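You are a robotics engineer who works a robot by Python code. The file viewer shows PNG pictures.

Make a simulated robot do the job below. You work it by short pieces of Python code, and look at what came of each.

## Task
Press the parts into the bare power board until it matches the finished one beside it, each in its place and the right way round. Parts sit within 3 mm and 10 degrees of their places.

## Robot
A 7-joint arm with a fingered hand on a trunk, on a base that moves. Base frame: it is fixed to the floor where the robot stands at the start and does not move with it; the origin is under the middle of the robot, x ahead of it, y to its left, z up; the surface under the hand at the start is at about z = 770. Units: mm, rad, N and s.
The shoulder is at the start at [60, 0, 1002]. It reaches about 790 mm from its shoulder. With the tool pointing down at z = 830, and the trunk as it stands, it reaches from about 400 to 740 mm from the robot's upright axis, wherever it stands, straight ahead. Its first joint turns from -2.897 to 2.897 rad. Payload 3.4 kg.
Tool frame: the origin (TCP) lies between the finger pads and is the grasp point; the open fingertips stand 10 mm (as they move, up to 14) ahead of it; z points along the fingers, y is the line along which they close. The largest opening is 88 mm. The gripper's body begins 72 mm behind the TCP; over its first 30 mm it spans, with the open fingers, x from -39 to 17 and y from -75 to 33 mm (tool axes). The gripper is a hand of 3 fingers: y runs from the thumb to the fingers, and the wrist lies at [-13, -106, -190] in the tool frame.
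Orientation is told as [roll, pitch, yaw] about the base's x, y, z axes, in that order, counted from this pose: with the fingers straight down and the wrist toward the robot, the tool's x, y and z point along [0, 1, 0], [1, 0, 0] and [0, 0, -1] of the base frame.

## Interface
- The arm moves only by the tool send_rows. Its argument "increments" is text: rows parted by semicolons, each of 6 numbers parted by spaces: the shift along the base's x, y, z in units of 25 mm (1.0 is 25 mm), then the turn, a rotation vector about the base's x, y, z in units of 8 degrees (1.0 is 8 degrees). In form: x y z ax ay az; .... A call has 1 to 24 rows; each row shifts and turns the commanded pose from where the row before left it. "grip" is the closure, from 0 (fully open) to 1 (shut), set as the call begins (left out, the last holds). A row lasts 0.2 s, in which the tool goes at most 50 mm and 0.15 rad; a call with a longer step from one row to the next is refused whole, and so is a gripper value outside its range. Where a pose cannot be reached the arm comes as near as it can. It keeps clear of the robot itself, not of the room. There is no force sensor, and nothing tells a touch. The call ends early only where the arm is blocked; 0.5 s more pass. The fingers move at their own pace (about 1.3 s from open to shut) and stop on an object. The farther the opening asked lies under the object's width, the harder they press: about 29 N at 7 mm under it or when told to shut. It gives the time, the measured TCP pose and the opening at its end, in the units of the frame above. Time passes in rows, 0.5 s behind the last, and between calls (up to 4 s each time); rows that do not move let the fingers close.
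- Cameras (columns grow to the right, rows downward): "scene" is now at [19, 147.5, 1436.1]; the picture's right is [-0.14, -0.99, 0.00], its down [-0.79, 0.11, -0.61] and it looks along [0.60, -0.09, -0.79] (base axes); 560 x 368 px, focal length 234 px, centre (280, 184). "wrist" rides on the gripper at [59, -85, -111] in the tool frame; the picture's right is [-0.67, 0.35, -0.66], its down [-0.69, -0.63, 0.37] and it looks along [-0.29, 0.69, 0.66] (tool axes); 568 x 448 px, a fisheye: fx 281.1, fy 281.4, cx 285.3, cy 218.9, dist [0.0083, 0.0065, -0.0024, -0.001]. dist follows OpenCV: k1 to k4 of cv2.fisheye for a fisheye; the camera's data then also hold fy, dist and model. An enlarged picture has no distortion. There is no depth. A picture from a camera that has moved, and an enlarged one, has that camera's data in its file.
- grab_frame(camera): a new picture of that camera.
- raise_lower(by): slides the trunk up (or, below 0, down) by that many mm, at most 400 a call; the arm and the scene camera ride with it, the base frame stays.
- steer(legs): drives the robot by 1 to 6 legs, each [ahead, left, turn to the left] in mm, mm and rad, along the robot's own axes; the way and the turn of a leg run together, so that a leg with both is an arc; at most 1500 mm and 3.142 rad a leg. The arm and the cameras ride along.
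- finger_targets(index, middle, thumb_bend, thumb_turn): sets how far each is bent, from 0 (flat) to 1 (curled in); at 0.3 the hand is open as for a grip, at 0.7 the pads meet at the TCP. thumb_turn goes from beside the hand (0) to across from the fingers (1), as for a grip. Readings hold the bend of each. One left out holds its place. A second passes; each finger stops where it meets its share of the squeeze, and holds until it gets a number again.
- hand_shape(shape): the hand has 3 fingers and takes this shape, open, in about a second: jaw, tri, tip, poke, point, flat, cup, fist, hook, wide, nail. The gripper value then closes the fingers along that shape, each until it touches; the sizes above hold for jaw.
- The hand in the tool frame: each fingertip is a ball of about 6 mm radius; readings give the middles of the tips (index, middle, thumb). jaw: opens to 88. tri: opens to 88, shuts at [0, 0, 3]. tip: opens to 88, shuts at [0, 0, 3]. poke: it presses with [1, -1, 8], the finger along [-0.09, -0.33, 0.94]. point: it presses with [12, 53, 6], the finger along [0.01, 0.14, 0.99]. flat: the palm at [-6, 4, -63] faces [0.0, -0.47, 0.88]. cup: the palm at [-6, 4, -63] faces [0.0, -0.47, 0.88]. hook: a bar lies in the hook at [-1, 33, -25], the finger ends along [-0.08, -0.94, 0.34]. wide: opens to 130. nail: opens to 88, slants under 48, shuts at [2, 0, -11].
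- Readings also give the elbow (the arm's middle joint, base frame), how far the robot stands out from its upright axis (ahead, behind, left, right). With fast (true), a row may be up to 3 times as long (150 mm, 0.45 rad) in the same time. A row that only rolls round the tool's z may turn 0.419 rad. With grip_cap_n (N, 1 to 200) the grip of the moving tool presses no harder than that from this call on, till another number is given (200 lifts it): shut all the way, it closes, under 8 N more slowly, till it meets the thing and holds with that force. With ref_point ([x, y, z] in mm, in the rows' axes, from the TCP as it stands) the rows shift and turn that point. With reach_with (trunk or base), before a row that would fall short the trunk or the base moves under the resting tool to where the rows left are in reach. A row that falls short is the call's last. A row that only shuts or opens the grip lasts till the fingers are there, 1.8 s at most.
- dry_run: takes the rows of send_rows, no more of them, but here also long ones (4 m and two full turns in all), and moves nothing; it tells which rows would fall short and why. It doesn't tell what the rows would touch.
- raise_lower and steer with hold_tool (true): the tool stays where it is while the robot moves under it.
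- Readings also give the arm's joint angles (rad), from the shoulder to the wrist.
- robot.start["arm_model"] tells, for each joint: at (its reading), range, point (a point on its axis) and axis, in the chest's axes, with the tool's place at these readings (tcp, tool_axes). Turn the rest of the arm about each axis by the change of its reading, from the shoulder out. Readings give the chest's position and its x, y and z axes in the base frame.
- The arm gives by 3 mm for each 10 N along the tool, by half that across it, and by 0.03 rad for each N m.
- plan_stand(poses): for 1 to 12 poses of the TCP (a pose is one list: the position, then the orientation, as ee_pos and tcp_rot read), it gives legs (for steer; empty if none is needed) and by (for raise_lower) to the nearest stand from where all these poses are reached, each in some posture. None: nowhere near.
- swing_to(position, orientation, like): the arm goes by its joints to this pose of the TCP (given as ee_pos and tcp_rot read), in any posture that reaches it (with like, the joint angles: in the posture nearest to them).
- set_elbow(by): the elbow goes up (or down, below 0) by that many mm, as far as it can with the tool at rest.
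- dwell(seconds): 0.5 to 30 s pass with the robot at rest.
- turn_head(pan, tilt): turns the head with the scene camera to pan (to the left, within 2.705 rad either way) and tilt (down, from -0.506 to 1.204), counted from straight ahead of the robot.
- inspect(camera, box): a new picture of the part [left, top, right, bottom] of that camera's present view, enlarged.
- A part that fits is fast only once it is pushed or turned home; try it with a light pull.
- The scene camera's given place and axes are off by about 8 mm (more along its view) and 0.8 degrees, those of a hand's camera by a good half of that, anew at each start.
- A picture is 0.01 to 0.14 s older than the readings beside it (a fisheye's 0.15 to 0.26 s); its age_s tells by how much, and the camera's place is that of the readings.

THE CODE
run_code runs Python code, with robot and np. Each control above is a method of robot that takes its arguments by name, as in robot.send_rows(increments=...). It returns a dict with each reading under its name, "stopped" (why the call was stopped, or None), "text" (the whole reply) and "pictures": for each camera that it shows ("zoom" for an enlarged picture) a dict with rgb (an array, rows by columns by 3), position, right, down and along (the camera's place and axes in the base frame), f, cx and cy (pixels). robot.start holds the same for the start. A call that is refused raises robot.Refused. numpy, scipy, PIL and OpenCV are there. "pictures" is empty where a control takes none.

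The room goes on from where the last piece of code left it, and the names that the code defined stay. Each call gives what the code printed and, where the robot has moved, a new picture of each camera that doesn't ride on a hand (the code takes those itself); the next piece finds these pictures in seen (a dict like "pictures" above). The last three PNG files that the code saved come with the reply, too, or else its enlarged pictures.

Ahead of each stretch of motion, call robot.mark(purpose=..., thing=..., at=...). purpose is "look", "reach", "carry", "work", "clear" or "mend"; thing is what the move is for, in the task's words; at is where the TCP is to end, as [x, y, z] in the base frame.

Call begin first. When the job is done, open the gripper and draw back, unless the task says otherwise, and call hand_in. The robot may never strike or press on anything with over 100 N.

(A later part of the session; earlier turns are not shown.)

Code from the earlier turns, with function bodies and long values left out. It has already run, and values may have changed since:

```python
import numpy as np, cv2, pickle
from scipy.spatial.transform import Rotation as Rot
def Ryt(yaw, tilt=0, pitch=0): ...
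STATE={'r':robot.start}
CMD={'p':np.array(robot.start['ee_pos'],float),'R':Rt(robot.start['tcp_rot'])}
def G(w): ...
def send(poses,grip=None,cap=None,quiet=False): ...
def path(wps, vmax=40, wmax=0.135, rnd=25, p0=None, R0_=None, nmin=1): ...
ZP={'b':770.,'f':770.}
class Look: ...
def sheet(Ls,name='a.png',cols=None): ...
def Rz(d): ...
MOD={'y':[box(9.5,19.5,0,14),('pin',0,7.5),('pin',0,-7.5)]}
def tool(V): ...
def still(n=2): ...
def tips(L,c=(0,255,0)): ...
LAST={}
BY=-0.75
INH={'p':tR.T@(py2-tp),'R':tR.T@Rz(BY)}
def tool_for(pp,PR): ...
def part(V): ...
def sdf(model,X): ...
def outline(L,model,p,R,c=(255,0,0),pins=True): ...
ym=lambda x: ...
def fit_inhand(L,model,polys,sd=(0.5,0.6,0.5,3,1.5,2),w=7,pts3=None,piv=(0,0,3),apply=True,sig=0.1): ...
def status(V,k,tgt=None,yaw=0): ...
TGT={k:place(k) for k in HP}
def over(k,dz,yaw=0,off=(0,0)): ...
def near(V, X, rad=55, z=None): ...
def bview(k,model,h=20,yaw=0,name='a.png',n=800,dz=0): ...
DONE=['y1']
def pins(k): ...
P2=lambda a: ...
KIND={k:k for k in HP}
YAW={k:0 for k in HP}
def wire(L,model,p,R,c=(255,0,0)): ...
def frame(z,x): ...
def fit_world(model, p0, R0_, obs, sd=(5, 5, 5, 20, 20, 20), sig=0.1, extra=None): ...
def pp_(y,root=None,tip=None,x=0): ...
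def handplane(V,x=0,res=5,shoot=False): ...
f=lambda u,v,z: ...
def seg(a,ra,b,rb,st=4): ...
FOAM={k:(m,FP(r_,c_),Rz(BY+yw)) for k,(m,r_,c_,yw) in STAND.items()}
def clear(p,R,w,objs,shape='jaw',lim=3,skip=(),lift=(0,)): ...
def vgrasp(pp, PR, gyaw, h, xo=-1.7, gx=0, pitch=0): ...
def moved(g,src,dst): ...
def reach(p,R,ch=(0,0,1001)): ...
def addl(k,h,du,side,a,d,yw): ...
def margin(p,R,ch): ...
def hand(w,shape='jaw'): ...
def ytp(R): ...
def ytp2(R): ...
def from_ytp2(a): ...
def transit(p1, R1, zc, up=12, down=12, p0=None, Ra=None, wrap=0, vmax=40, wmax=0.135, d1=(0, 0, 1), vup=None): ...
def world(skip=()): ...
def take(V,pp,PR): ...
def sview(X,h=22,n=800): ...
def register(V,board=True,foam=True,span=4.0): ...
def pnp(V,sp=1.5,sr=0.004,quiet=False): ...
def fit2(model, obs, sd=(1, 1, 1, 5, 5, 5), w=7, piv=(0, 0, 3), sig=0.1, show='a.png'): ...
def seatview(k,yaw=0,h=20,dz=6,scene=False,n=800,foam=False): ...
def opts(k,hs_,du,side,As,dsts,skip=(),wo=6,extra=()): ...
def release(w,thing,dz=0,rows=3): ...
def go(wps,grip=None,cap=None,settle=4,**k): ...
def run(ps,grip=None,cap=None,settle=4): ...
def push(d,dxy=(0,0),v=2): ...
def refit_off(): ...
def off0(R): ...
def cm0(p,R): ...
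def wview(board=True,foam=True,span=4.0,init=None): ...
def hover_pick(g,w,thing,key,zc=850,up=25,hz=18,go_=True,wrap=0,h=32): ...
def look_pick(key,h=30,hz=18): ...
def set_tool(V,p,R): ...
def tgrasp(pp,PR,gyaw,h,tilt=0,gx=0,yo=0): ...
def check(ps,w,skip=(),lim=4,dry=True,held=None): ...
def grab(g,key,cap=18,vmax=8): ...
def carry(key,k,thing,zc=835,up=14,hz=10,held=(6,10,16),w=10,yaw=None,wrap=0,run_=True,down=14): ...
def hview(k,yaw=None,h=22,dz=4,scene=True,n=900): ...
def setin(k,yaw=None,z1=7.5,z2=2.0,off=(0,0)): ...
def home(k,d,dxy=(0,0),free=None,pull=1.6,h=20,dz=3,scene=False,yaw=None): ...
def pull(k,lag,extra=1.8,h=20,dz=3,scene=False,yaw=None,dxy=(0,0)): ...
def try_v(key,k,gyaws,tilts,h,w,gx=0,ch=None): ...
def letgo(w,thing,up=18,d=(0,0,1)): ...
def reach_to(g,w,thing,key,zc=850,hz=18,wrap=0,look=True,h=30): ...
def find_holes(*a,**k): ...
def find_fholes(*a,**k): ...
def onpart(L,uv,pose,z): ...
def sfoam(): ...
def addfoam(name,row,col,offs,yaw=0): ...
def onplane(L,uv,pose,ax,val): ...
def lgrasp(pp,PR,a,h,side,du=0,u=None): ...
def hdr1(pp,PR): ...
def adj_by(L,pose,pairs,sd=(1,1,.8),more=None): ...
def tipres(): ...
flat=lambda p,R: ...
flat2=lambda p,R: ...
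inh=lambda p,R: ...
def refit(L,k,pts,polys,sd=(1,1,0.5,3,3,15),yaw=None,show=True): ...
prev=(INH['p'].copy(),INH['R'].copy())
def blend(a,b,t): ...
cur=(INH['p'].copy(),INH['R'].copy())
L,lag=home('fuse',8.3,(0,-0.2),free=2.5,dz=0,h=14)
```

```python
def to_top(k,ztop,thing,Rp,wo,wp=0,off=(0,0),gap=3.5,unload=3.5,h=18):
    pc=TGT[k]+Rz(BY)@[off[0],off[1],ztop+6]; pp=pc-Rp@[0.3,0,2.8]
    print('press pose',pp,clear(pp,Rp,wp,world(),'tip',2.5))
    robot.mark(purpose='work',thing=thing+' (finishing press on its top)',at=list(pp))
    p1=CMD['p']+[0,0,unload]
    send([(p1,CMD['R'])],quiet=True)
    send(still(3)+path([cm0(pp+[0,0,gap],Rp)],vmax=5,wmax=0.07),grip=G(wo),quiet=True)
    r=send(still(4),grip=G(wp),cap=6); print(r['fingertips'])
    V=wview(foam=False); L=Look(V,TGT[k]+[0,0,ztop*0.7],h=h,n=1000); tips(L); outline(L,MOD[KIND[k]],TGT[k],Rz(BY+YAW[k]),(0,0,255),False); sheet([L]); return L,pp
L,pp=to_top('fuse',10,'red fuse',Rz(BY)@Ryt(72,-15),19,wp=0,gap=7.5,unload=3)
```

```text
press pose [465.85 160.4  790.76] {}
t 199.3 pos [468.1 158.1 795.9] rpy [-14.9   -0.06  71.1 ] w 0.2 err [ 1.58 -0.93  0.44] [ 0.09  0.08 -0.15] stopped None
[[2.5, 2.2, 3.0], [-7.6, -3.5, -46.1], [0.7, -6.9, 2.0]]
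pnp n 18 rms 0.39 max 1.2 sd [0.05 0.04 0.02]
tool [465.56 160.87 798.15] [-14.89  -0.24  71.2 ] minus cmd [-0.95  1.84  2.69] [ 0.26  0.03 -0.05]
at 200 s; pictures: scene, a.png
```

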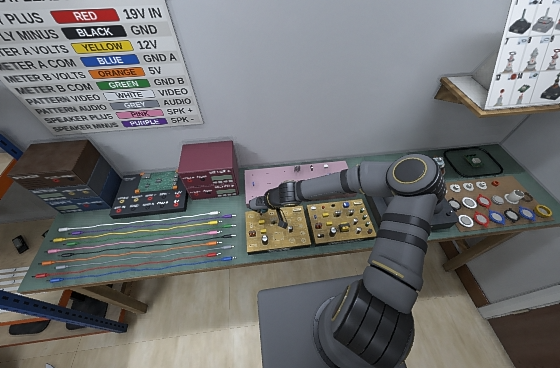

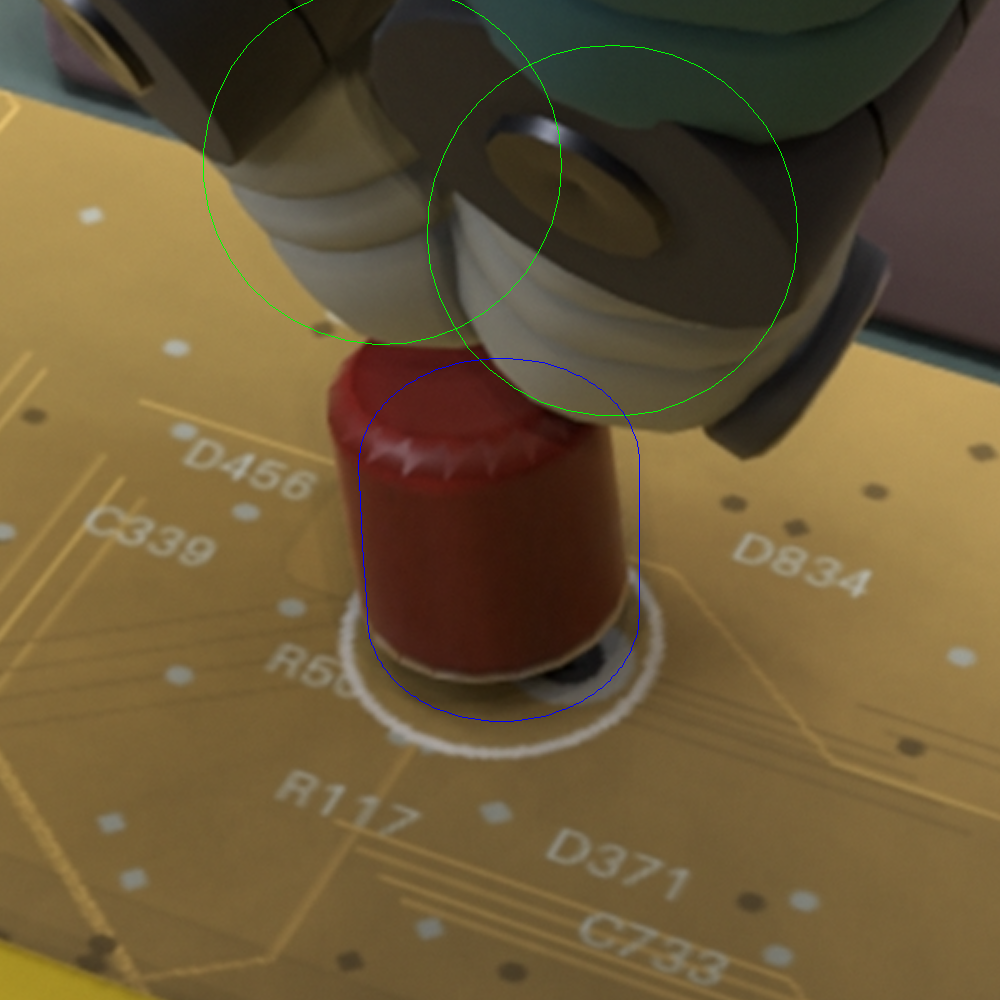

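```python
def top_press(k,ztop,lag=4.5,off=(0,0),mid=None,h=16,sink=5.6):
    V=LAST['V']; tp,tR=tool(V); mid=(V.tips[0]+V.tips[2])/2 if mid is None else np.array(mid,float)
    d=TGT[k]+[off[0],off[1],ztop+sink]-(tp+tR@mid); print('to contact',d)
    a=CMD['p']+[d[0],d[1],-1.5]; b=CMD['p']+d-[0,0,lag]
    r=run([(a,CMD['R'])]+path([(b,CMD['R'])],vmax=2.2,p0=a)); print(r['fingertips'])
    V=wview(foam=False,span=6); L=Look(V,TGT[k]+[0,0,ztop*0.55],h=h,n=1000); outline(L,MOD[KIND[k]],TGT[k],Rz(BY+YAW[k]),(0,0,255),False); sheet([L]); return L
L=top_press('fuse',10,off=(0,0.3),mid=(1.4,-2.3,2.8))
```

```text
to contact [ 2.03  1.64 -7.5 ]
t 203.0 pos [470.1 160.4 786.9] rpy [-14.95  -0.17  71.1 ] w 0.2 err [ 1.55 -0.28  3.44] [ 0.18 -0.01 -0.15] stopped None
[[2.5, 2.2, 3.0], [-6.2, -3.3, -44.6], [-1.9, -5.0, 3.5]]
pnp n 16 rms 0.38 max 1.4 sd [0.05 0.03 0.02]
tool [467.31 162.71 789.17] [-14.97  -0.34  71.23] minus cmd [-1.24  2.03  5.71] [ 0.34 -0.08 -0.02]
at 203 s; pictures: scene, a.png
```

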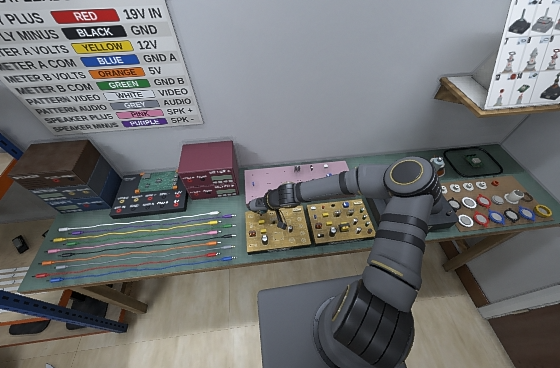

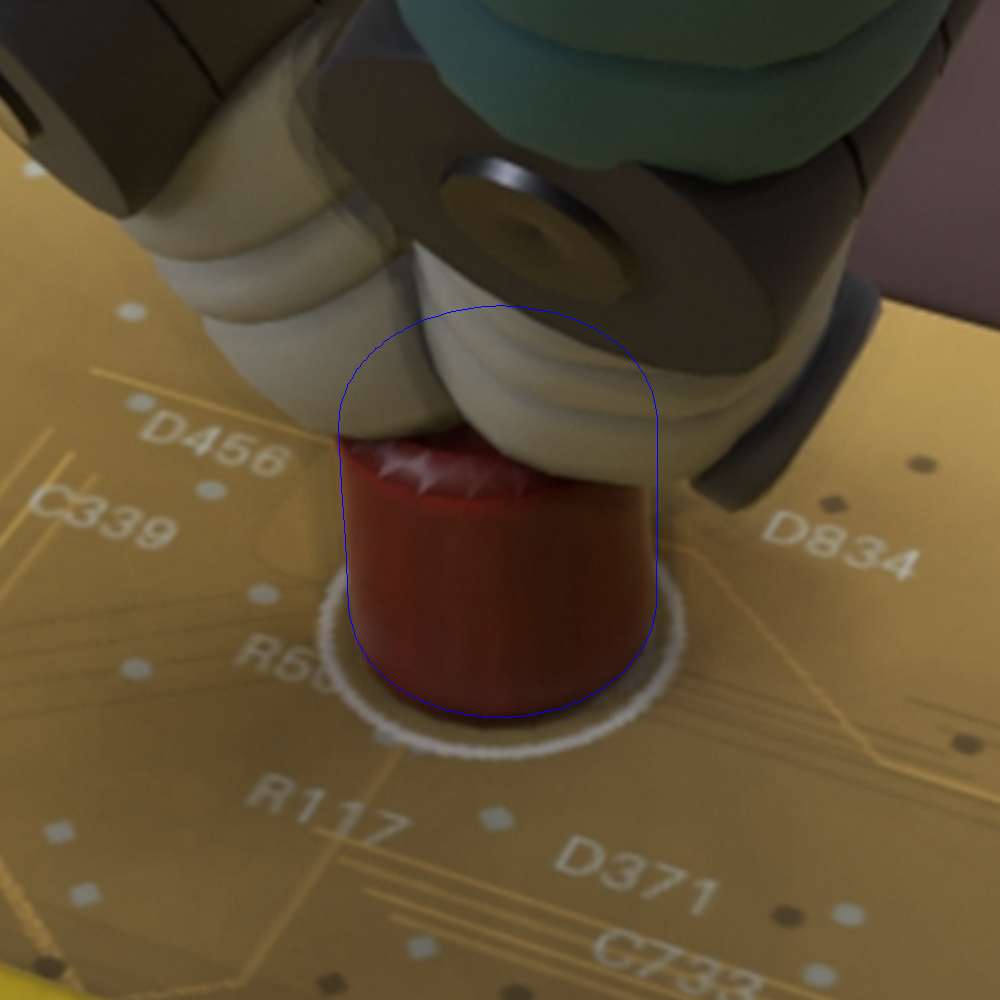

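```python
DONE.append('fuse')
pose=FOAM['drumL'][1:]; ch=STATE['r']['chest position']
for a in (45,50,55,60):
  for h in (9,10):
    g=lgrasp(*pose,a,h,-1); g2=moved(g,pose,(TGT['drum'],Rz(BY+180)))
    print(a,h,ytp2(g[1]).round(),clear(*g,22,world(['drumL']),'tip',3),margin(*g,ch)[:2],'|',ytp2(g2[1]).round(),clear(*g2,19,world(['drumL']),'tip',3),margin(*g2,ch)[:2])
```

```text
45 9 [-23.   0.  45.] {'foam': 0.3} (np.float64(0.0012475180972087562), np.float64(0.9033350129673501)) | [-122.    0.  -45.] {'board': 2.5} (np.float64(0.0007011923723788857), np.float64(0.4444000241985111))
45 10 [-23.   0.  45.] {'foam': 0.3} (np.float64(0.0012436104407418345), np.float64(0.9033295080788317)) | [-122.    0.  -45.] {} (np.float64(0.0006990910759924125), np.float64(0.4433808129626611))
50 9 [-23.   0.  50.] {'relay': 2.9, 'foam': 0.3} (np.float64(0.001100366297975494), np.float64(0.9328972590510021)) | [-122.    0.  -40.] {'board': 2.5} (np.float64(0.0006385552505743722), np.float64(0.5272823990165263))
50 10 [-23.   0.  50.] {'relay': 2.3, 'foam': 0.3} (np.float64(0.001097801785444509), np.float64(0.9330214937304842)) | [-122.    0.  -40.] {} (np.float64(0.0006366079766770805), np.float64(0.526117389653731))
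55 9 [-23.   0.  55.] {'relay': -1.0, 'foam': 0.3} (np.float64(0.0005999702813436131), np.float64(0.9048820522570771)) | [-122.    0.  -35.] {'board': 2.4} (np.float64(0.0005897207610077897), np.float64(0.6080554900526123))
55 10 [-23.   0.  55.] {'relay': -1.4, 'foam': 0.3} (np.float64(0.000600405154060676), np.float64(0.9049694963103976)) | [-122.    0.  -35.] {} (np.float64(0.0005882738798365353), np.float64(0.6067647406759826))
60 9 [-23.   0.  60.] {'relay': -4.8, 'gB': 1.3, 'foam': 0.3} (np.float64(0.0006030427989804192), np.float64(0.8535090053956627)) | [-122.    0.  -30.] {'board': 2.4} (np.float64(0.0005541197331673017), np.float64(0.6866036483860432))
60 10 [-23.   0.  60.] {'relay': -5.2, 'gB': 1.3, 'foam': 0.3} (np.float64(0.0006036621746774256), np.float64(0.8535415385126268)) | [-122.    0.  -30.] {} (np.float64(0.000552806474612858), np.float64(0.6852031033148513))
at 203 s; pictures: none, as the robot has not moved
```

```python
send([(CMD['p']-[0,0,1.5],CMD['R'])]*2,quiet=True)
e=CMD['p']+[0,0,14]; robot.mark(purpose='clear',thing='red fuse',at=list(e)); send(path([(e,CMD['R'])],vmax=8),quiet=True)
g=lgrasp(*pose,47,10,-1)
L=reach_to(g,23,'drum inductor','drumL',zc=845,hz=16,h=28)
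```

```text
at grasp {'foam': 0.3}
17 rows; near: {}
every row is in reach
t 209.0 pos [586.7 -70.4 800. ] rpy [ 47.27   0.06 -23.03] w 22.3 err [ 2.81 -0.09  0.88] [ 0.27 -0.05  0.15] stopped None
pnp n 26 rms 0.51 max 2.2 sd [0.03 0.04 0.05]
tool [584.14 -69.22 801.66] [ 47.3    0.14 -23.01] minus cmd [0.25 1.09 2.54] [0.33 0.01 0.17]
at 209 s; pictures: scene, a.png
```

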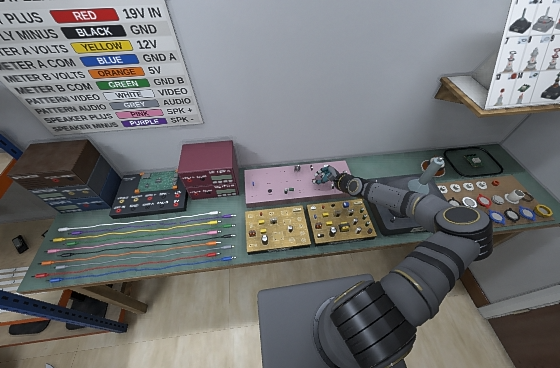

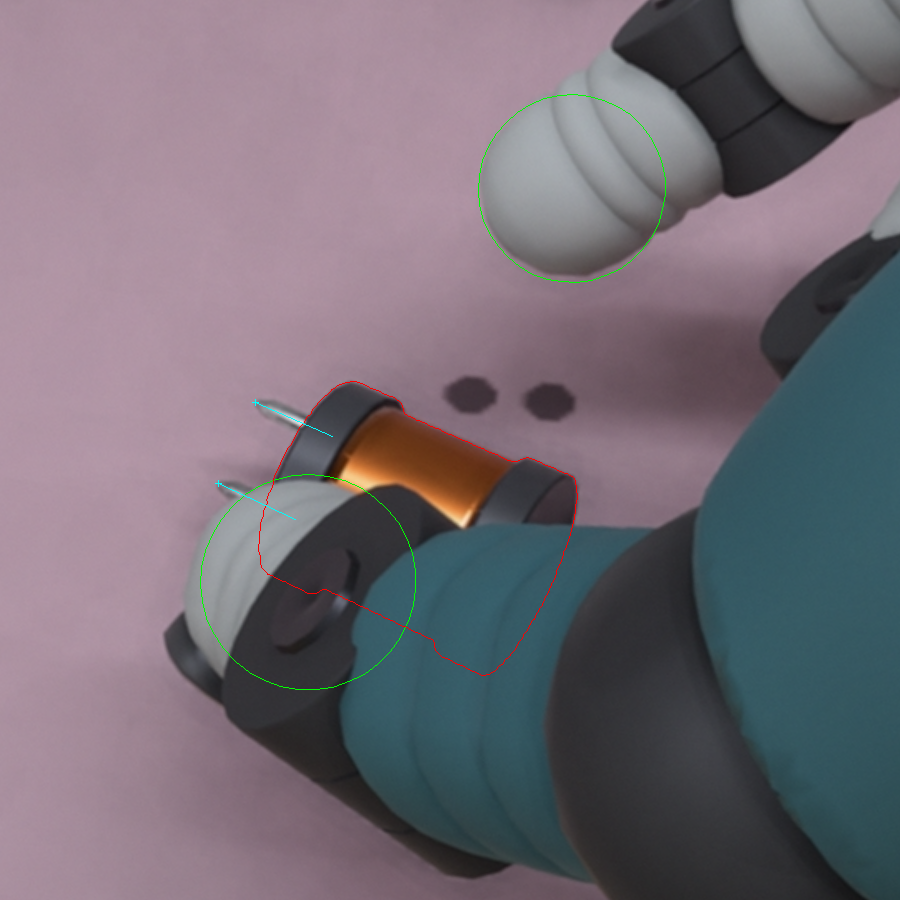

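```python
g=lgrasp(*pose,47,10,-1,du=-0.7)
Lg=grab(g,'drumL',cap=20,vmax=6)
```

```text
t 210.4 pos [583.6 -71.5 784.9] rpy [ 46.87   0.   -23.49] w 22.4 err [ 1.06 -1.36  2.58] [ 0.21  0.06 -0.15] stopped None
t 212.4 pos [584.6 -69.9 783.8] rpy [ 46.87  -0.23 -23.55] w 9.4 err [2.06 0.24 1.48] [ 0.11 -0.15 -0.2 ] stopped None
[[-0.6, 13.2, 2.6], [-6.5, -3.2, -43.4], [0.6, -6.7, 1.2]] [0.62, 0.97, 0.68, 1.0]
pnp n 21 rms 0.36 max 1.4 sd [0.03 0.05 0.05]
tool [583.95 -68.72 785.91] [ 46.92  -0.17 -23.51] minus cmd [1.41 1.42 3.59] [ 0.19 -0.11 -0.16]
in hand [ 6.45 -1.01  9.78]
at 212 s; pictures: scene, c.png
```

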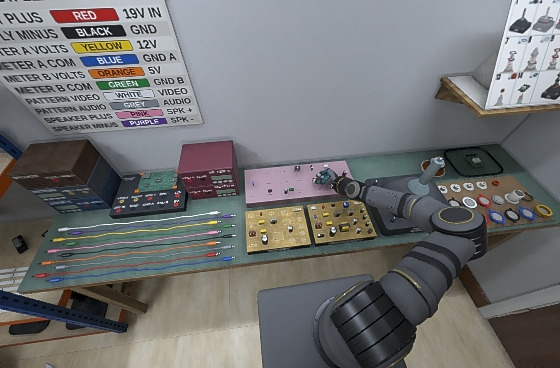

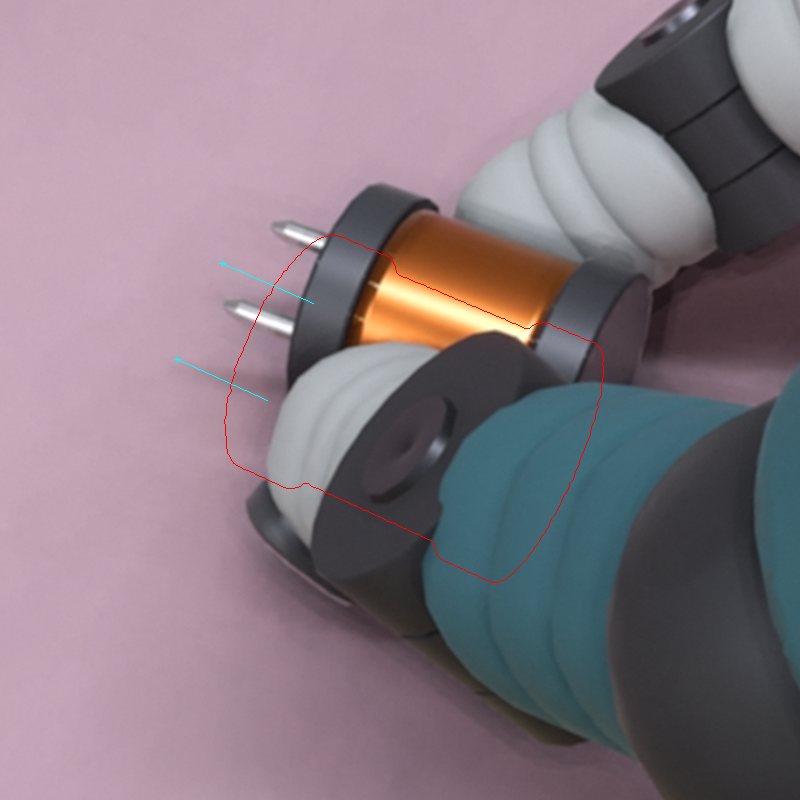

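```python
for y in (3,-3): print(y,Lg.uv(pose[0]+pose[1]@[0,y,-6])[0])
lie=lambda p,R: np.r_[(p[2]-ZP['f']-7.05)/0.25,R[2,2]/0.03]
polys=[[(335,218),(365,188)],[(385,185),(430,202)],[(450,218),(570,260)],[(295,335),(315,265)],[(600,256),(635,265)]]
res=[]
for ang in (-30,30):
    q=fit_world(MOD['drum'],pose[0]+[3.7,-1.5,0],pose[1]@Rz(ang),[(Lg,pp_(3,tip=(272,227))+pp_(-3,tip=(224,307)),polys)],sd=(2,2,2,40,40,40),extra=lie); res.append(q)
q=res[0]; Lg.reset(); outline(Lg,MOD['drum'],*q); sheet([Lg])
```

```text
3 [222.54 264.24]
-3 [177.64 360.21]
p [591.75 -60.09 783.93] z [-0.32 -0.95  0.  ] y [ 0.94 -0.32  0.14] rms 0.36 sd [0.24 0.09 0.24 1.37 3.12 0.58]
p [591.75 -60.09 783.94] z [-0.32 -0.95  0.  ] y [ 0.94 -0.32  0.14] rms 0.44 sd [0.24 0.09 0.24 1.28 3.12 0.74]
at 212 s; pictures: a.png
```

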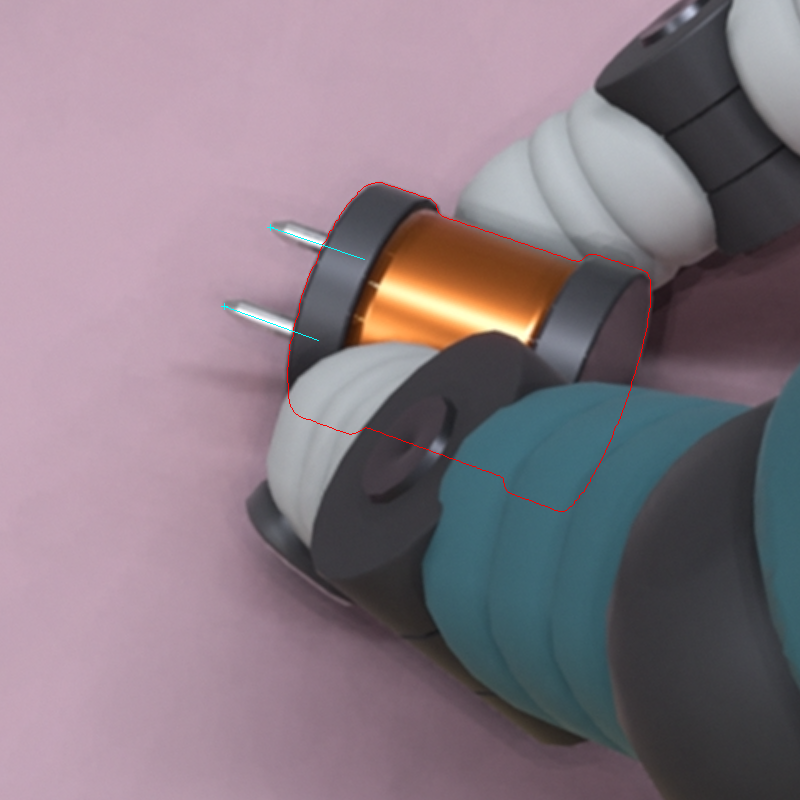

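```python
take(Lg.V,*q); YAW['drum']=180
for t_ in Lg.V.tips: print(INH['R'].T@(t_-INH['p']))
for yw in (180,0):
    t=tool_for(TGT['drum'],Rz(BY+yw)); print(yw,ytp2(t[1]),margin(*t,ch))
print(carry('drumL','drum','drum inductor',held=(7,7,16),w=10,up=12,zc=850,hz=11,down=14,run_=False))
```

```text
in hand [6.08 3.71 9.41]
[ 1.41  8.55 10.29]
[-27.96  -7.15  46.5 ]
[ -3.06 -10.88   8.84]
180 [-98.44  -4.79 -42.91] (np.float64(0.00062321015417179), np.float64(0.5179902314682137), array([-0.54,  1.16, -0.32,  1.46, -0.1 ,  1.49,  1.8 ]))
0 [ 81.56  -4.79 -42.91] (np.float64(11.619072889811257), np.float64(0.050000000000000266), array([-0.84,  1.5 , -0.78,  2.52, -0.39, -1.96, -0.36]))
seat [349.    30.   782.66] [-98.44  -4.79 -42.91] {'board': 1.0, 'Bbr1': 0.3}
20 rows; near: {}
every row is in reach
False
at 212 s; pictures: scene
```

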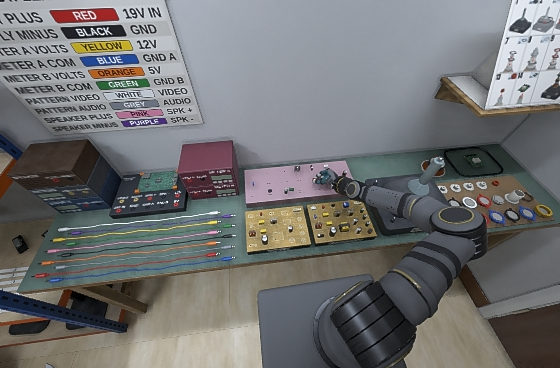

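```python
t=tool_for(TGT['drum'],Rz(BY+180))
for w in (10,16,20):
    S=hand(w,'tip'); X=t[0]+S[:,:3]@t[1].T; d=sdf(MOD['br'],(X-TGT['br1'])@Rz(BY))-S[:,3]; i=d.argmin(); print(w,S[i],d[i],X[i])
if carry('drumL','drum','drum inductor',held=(7,7,16),w=10,up=12,zc=850,hz=11,down=14): L,LS=hview('drum',h=20,dz=3,scene=True)
```

```text
10 [  0.   -27.51 -36.43  10.83] 1.1853863987266244 [377.89  55.68 806.94]
16 [  0.   -28.88 -35.22  10.69] 0.26015789947976486 [377.26  57.08 805.95]
20 [  0.   -30.12 -35.38  10.69] -0.22060720536886969 [377.56  58.3  805.96]
seat [349.    30.   782.66] [-98.44  -4.79 -42.91] {'board': 1.0, 'Bbr1': 0.3}
20 rows; near: {}
every row is in reach
t 217.3 pos [352.3  27.6 790.2] rpy [-42.69  -4.98 -98.49] w 9.0 err [ 2.32 -0.74 -0.58] [-0.23 -0.2  -0.03] stopped None
[[0.6, 12.2, 2.9], [-7.1, -2.2, -49.0], [3.5, -7.0, 1.9]]
pnp n 17 rms 1.19 max 5.7 sd [0.03 0.02 0.01]
tool [349.78  29.5  792.06] [-42.62  -5.11 -98.27] minus cmd [-0.21  1.16  1.29] [-0.36 -0.25  0.19]
part-target [ 0.83 -0.58  9.42] tips [ 0.86 -0.62  3.42] rot [-0.36 -0.25  0.19]
pnp n 22 rms 0.21 max 1.2 sd [1.48 1.47 0.42]
at 217 s; pictures: scene, a.png
```

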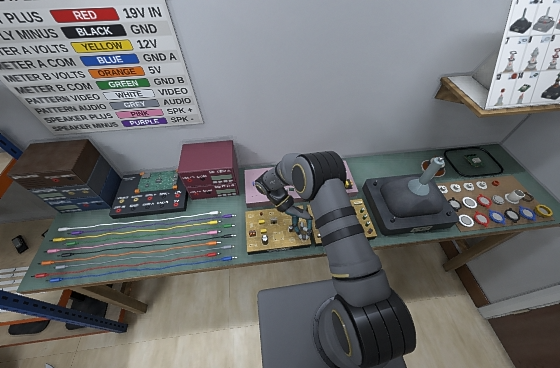

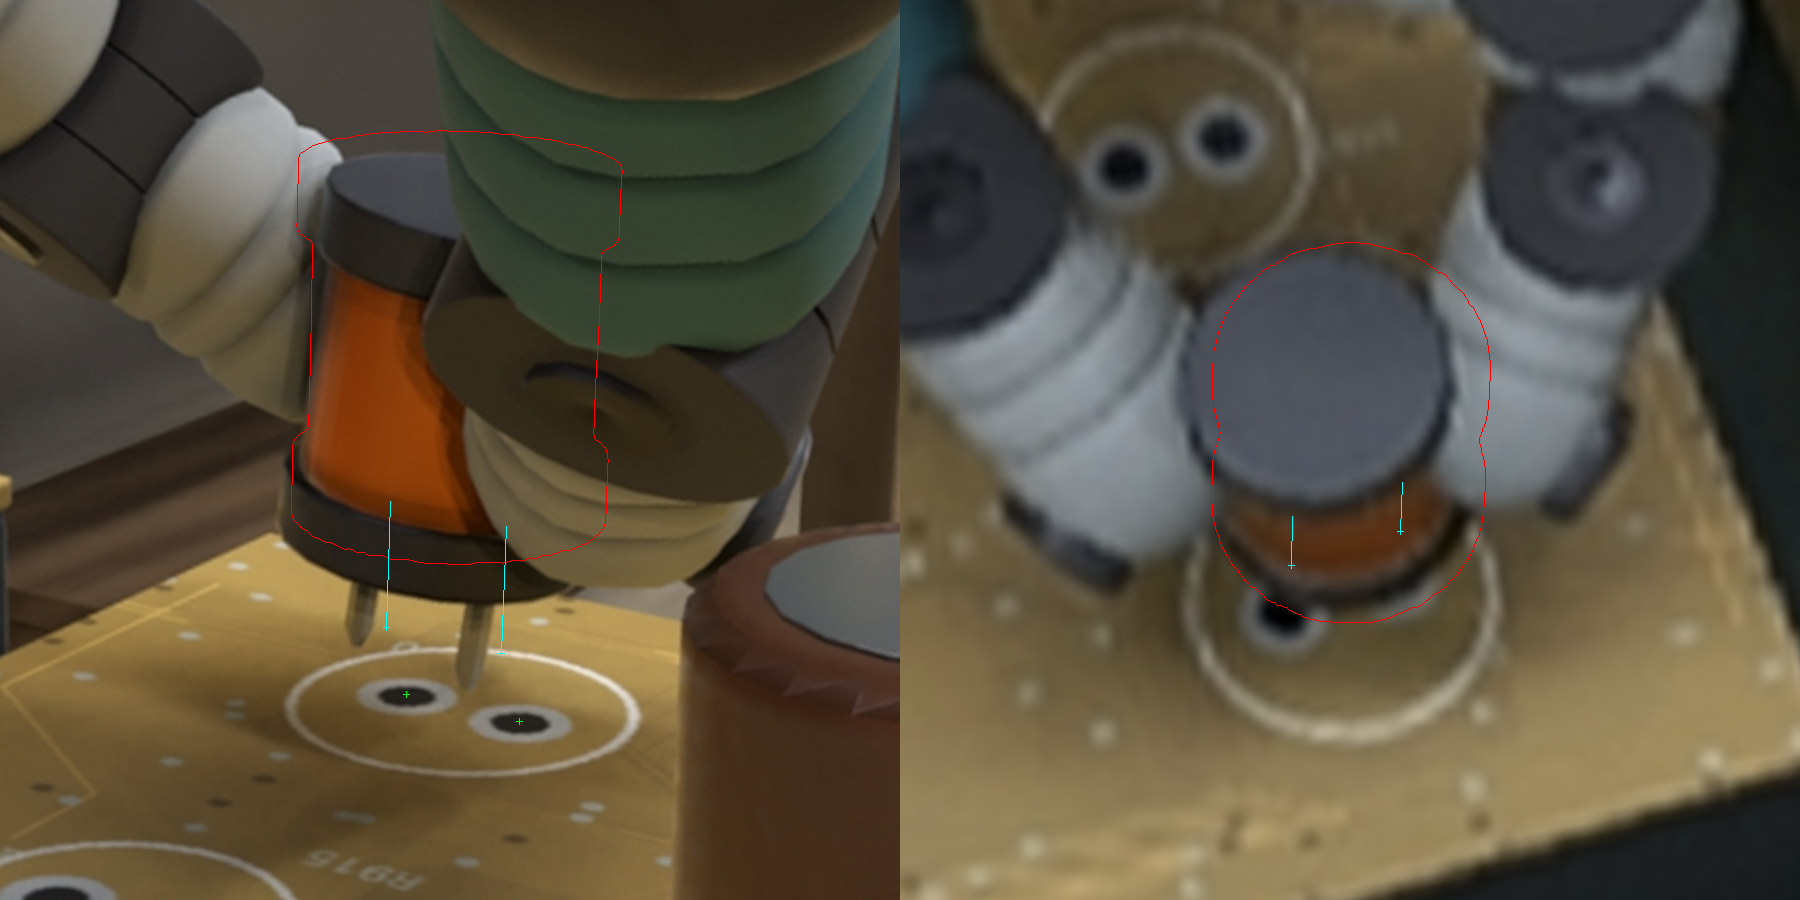

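```python
pp,PR=part(L.V); s=1 if L.uv(pp+PR@[0,3,-6])[0][0]<440 else -1
W_=(L,pp_(3*s,tip=(357,646))+pp_(-3*s,tip=(468,689)),[[(327,180),(321,235)],[(340,163),(385,153),(440,153)],[(285,465),(278,525)],[(290,555),(340,580)],[(385,594),(450,602)],[(500,603),(550,596)]])
S_=(LS,[],[[(285,345),(315,292),(365,262),(420,253),(480,268),(530,305)],[(345,575),(400,605),(450,608),(510,587),(555,545)]])
q=fit_world(MOD['drum'],pp,PR,[W_,S_],sd=(1.5,1.5,1.5,8,8,15),sig=0.12); take(L.V,*q); status(L.V,'drum',yaw=180)
for l_ in (L,LS): l_.reset(); outline(l_,MOD['drum'],*q)
sheet([L,LS])
```

```text
p [348.09  24.94 780.21] z [-0.04  0.14  0.99] y [-0.02 -0.99  0.14] rms 0.51 sd [0.16 0.11 0.07 0.46 0.73 2.6 ]
in hand [7.54 3.68 9.68]
part-target [ 1.7  -0.78  8.24] tips [ 1.94 -1.63  2.3 ] rot [-8.09 -2.28 -0.47]
at 217 s; pictures: a.png
```

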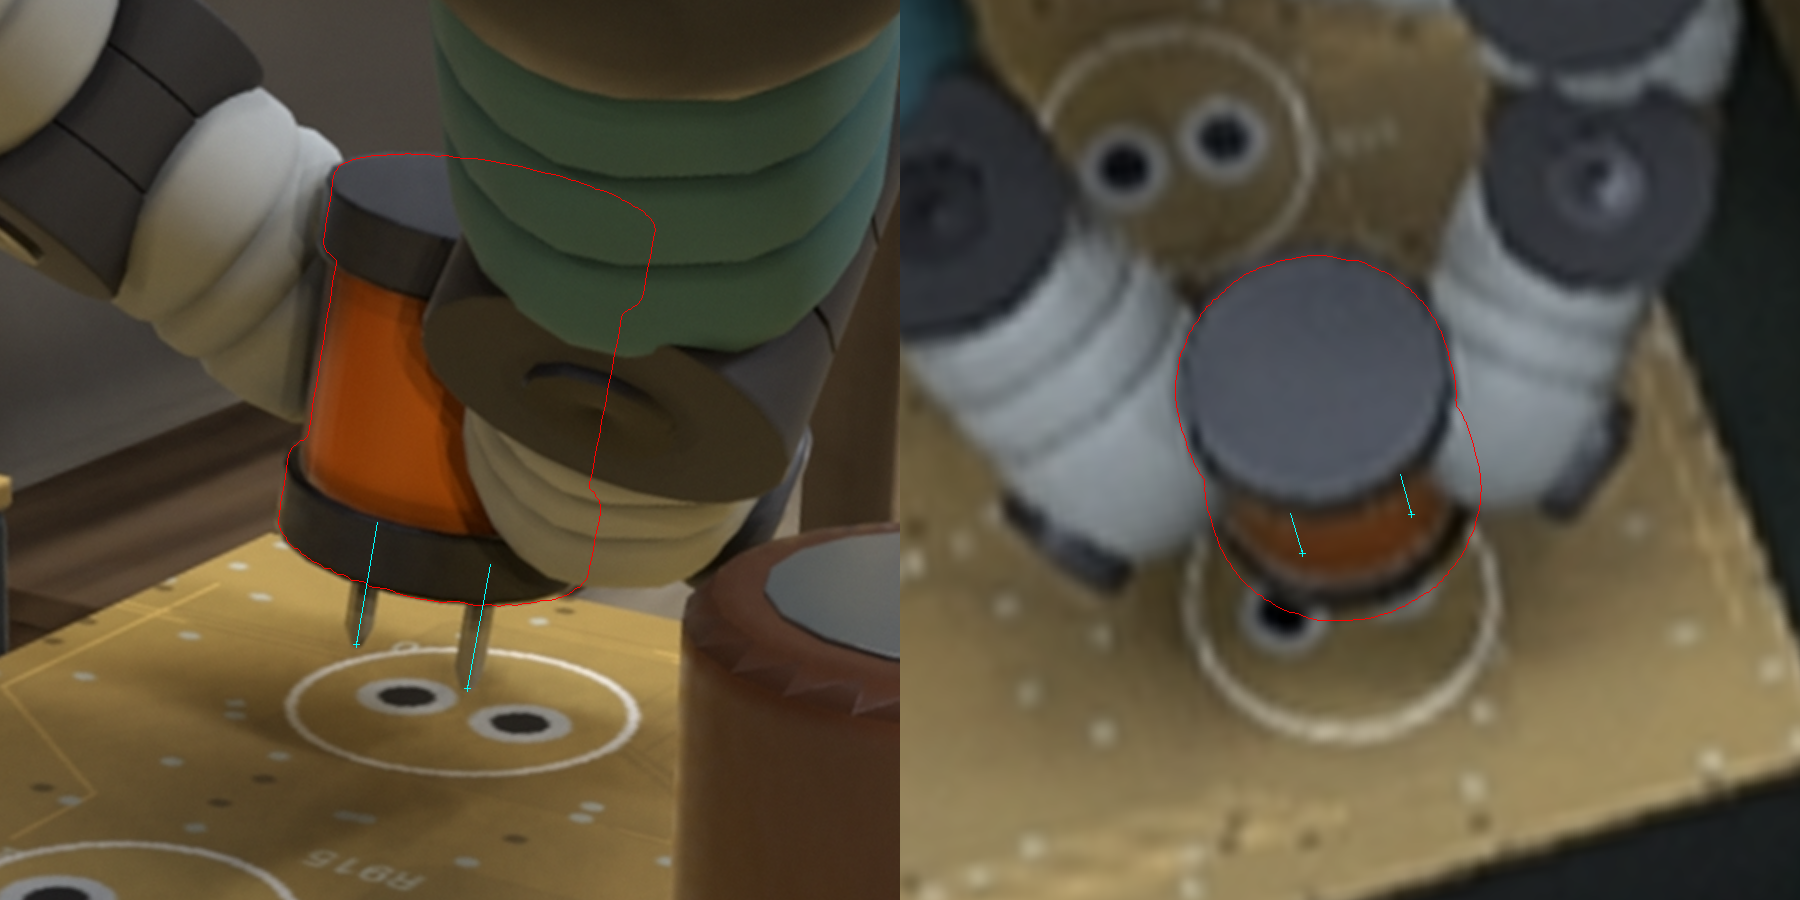

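```python
go([over('drum',8.2,180)],vmax=3,wmax=0.05); print(STATE['r']['fingertips']); L,LS=hview('drum',h=16,dz=3,scene=True)
```

```text
t 219.2 pos [349.7  27.8 791. ] rpy [-45.95   2.58 -97.92] w 9.3 err [ 0.97  0.37 -0.19] [-0.38 -0.29 -0.  ] stopped None
[[0.6, 12.2, 2.9], [-7.1, -2.2, -49.0], [2.0, -6.6, 1.5]]
pnp n 17 rms 0.77 max 3.1 sd [0.03 0.02 0.01]
tool [348.59  28.38 792.93] [-45.97   2.43 -97.72] minus cmd [-0.14  0.95  1.75] [-0.51 -0.25  0.2 ]
part-target [ 0.07 -0.25  8.67] tips [ 0.07 -0.26  2.67] rot [-0.16 -0.    0.  ]
pnp n 22 rms 0.18 max 0.8 sd [1.46 1.45 0.43]
at 219 s; pictures: scene, a.png
```

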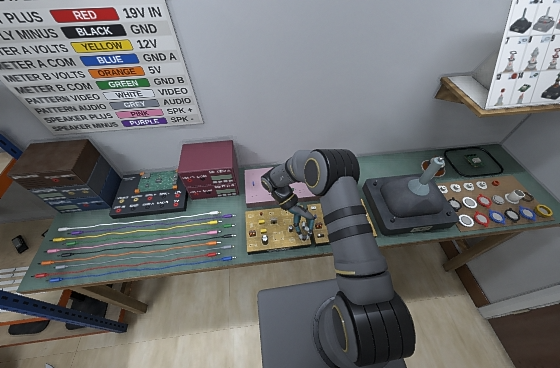

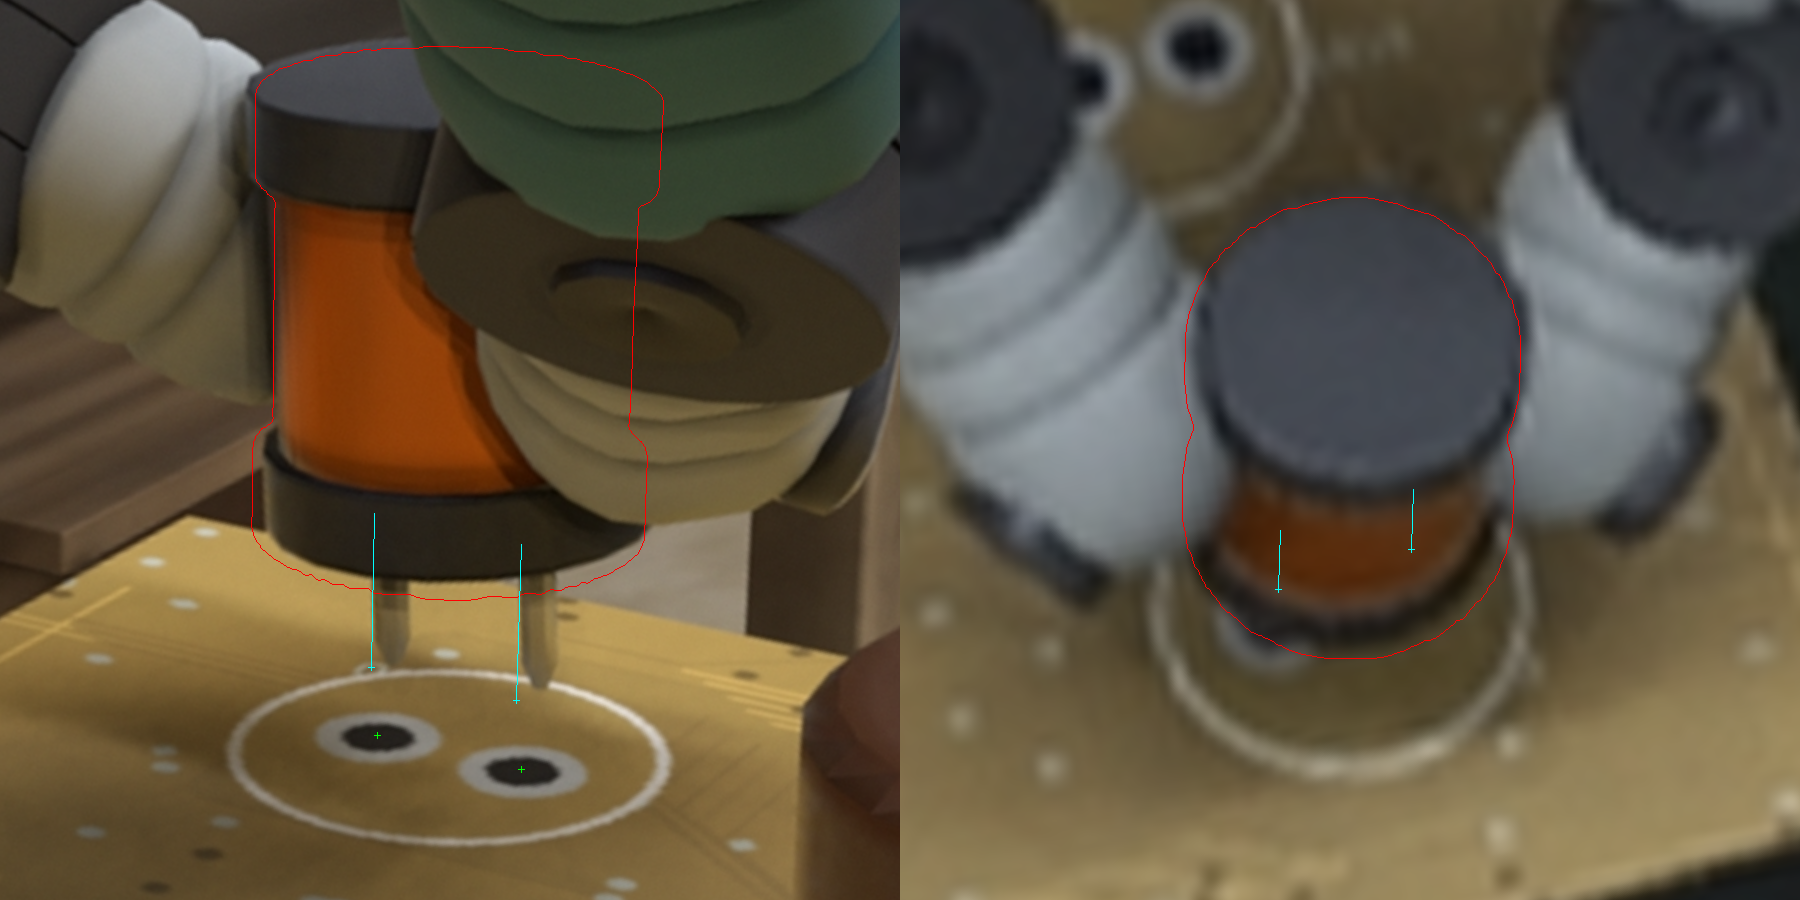

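```python
prev=(INH['p'].copy(),INH['R'].copy()); pp,PR=part(L.V)
W_=(L,pp_(3*s,tip=(393,672))+pp_(-3*s,tip=(540,690)),[[(247,105),(252,170)],[(270,63),(330,44),(395,37)],[(263,460),(267,520)],[(290,553),(360,572)],[(420,578),(510,576)],[(565,568),(625,545)]])
S_=(LS,[],[[(305,290),(335,235),(390,195),(455,186),(520,195),(580,240)],[(345,605),(400,634),(450,638),(520,615),(580,560)]])
q=fit_world(MOD['drum'],pp,PR,[W_,S_],sd=(1.,1.,1.,6,6,10),sig=0.12); take(L.V,*q); status(L.V,'drum',yaw=180)
INH['p'],INH['R']=blend((INH['p'],INH['R']),prev,0.2)
robot.mark(purpose='work',thing='drum inductor',at=list(tool_for(TGT['drum'],Rz(BY+180))[0]))
setin('drum',z1=7.3,z2=3.5); L=seatview('drum',180,dz=1,h=16,n=1000)
```

```text
p [346.91  26.22 781.27] z [-0.02 -0.07  1.  ] y [ 0.01 -1.   -0.07] rms 0.47 sd [0.29 0.17 0.14 0.57 0.94 2.26]
in hand [7.35 2.86 9.02]
part-target [0.52 0.5  9.3 ] tips [0.67 0.93 3.32] rot [ 4.13 -1.44  1.34]
t 221.8 pos [350.3  26.9 785.4] rpy [-46.93  -0.52 -98.95] w 10.2 err [ 1.72 -0.81  0.07] [-0.02 -0.04  0.04] stopped None
[[-0.2, 11.7, 2.7], [-7.1, -2.2, -49.0], [0.5, -6.5, 2.8]]
pnp n 17 rms 1.23 max 6.0 sd [0.02 0.02 0.01]
tool [348.91  28.9  787.69] [-46.88  -0.63 -98.82] minus cmd [0.33 1.19 2.36] [-0.15 -0.07  0.17]
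part-target [0.43 0.31 4.1 ] tips [ 0.41  0.35 -1.9 ] rot [ 0.37  0.18 -0.02]
at 222 s; pictures: scene, a.png
```

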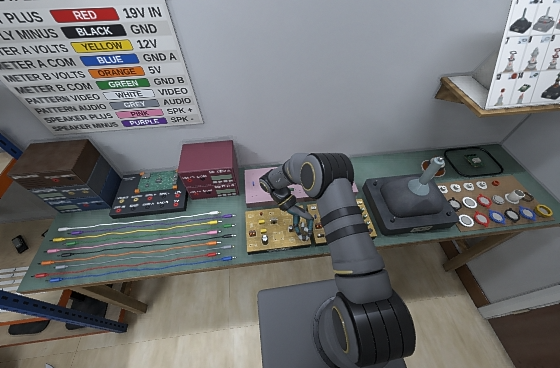

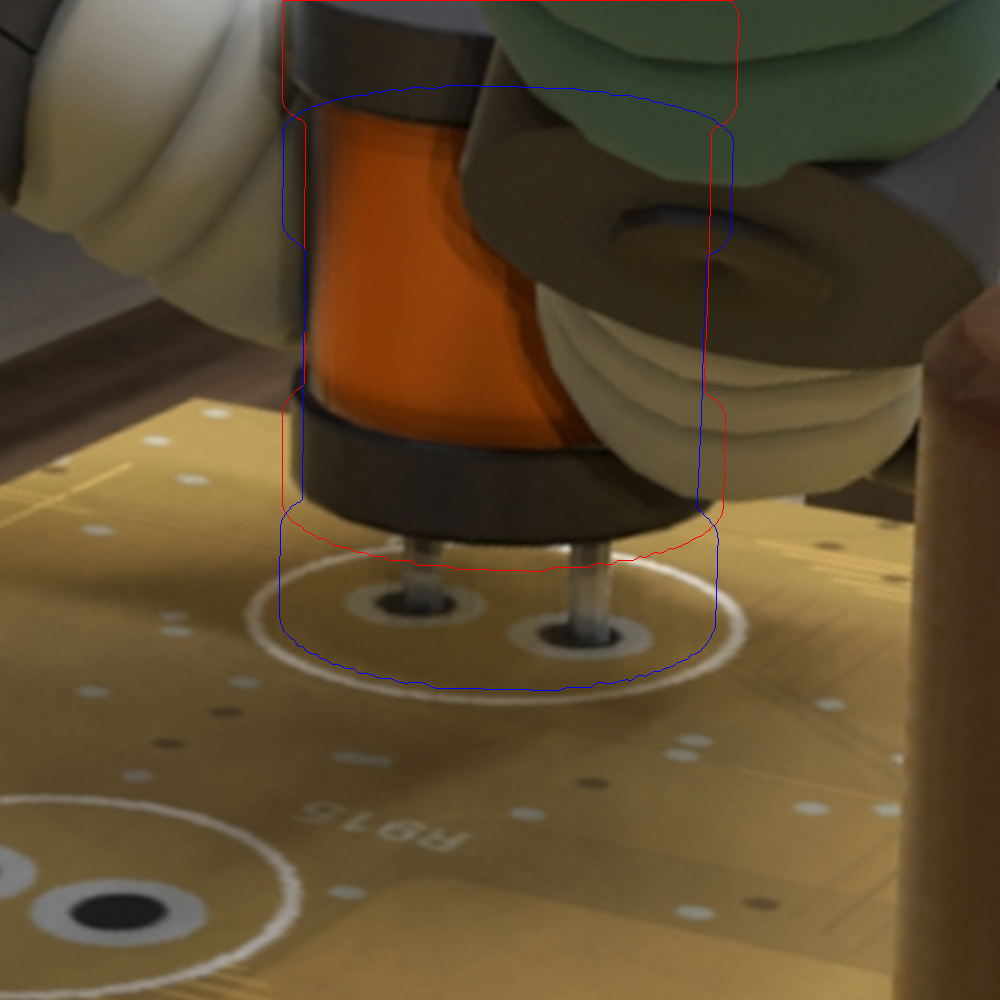

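```python
tp,tR=tool(LAST['V']); print([clear(tp-[0,0,d],tR,10,world(),'tip',4) for d in (4,5,6,7)])
L,lag=home('drum',8.5,(-0.2,-0.3),free=1.8,dz=3,h=17)
```

```text
[{'board': 3.1, 'Bbr1': 3.2}, {'board': 2.1, 'Bbr1': 2.4}, {'board': 1.1, 'Bbr1': 1.6}, {'board': 0.1, 'Bbr1': 0.9}]
t 223.9 pos [350.8  26.3 778.8] rpy [-46.93  -0.52 -99.06] w 9.7 err [ 2.42 -1.11  1.97] [-0.02 -0.04 -0.07] stopped None
[[-0.2, 11.7, 2.7], [-7.1, -2.2, -49.0], [-0.1, -5.9, 1.8]]
pnp n 16 rms 0.79 max 2.6 sd [0.02 0.02 0.01]
tool [349.08  28.57 781.28] [-46.88  -0.65 -98.85] minus cmd [0.7  1.16 4.45] [-0.16 -0.06  0.15]
part-target [ 0.59 -0.02 -2.31] tips [ 0.57  0.02 -8.31] rot [ 0.35  0.19 -0.05]
lag 2.6503084790278537
at 224 s; pictures: scene, a.png
```

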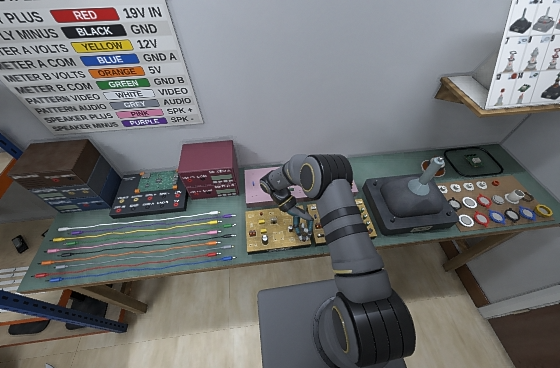

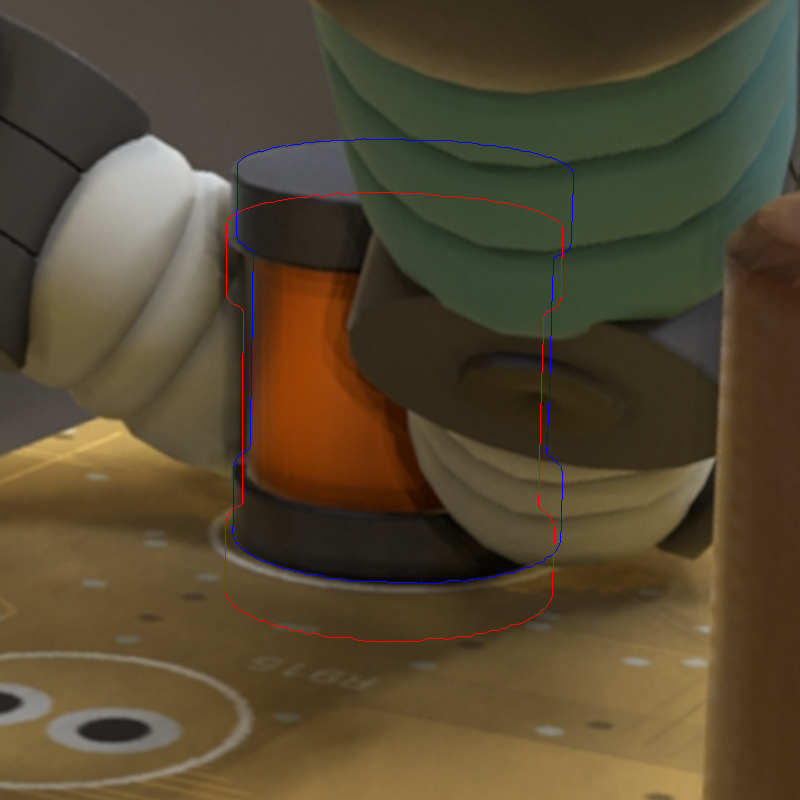

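```python
send([(CMD['p']-[0,0,1.2],CMD['R'])]*2,quiet=True)
L=pull('drum',lag+1.2+1.0,h=17)
```

```text
t 226.4 pos [351.4  27.5 782.9] rpy [-46.81  -0.34 -99.01] w 8.9 err [ 3.02  0.09 -0.58] [ 0.13 -0.18 -0.01] stopped None
[[0.2, 11.1, 2.3], [-7.1, -2.2, -49.0], [3.5, -6.8, 2.4]]
pnp n 16 rms 1.16 max 4.0 sd [0.02 0.02 0.01]
tool [348.35  29.05 784.36] [-46.88  -0.57 -98.78] minus cmd [-0.03  1.64  0.88] [-0.08 -0.08  0.21]
part-target [-0.13  0.48  0.77] tips [-0.15  0.52 -5.23] rot [0.43 0.17 0.01]
at 226 s; pictures: scene, b.png, a.png
```

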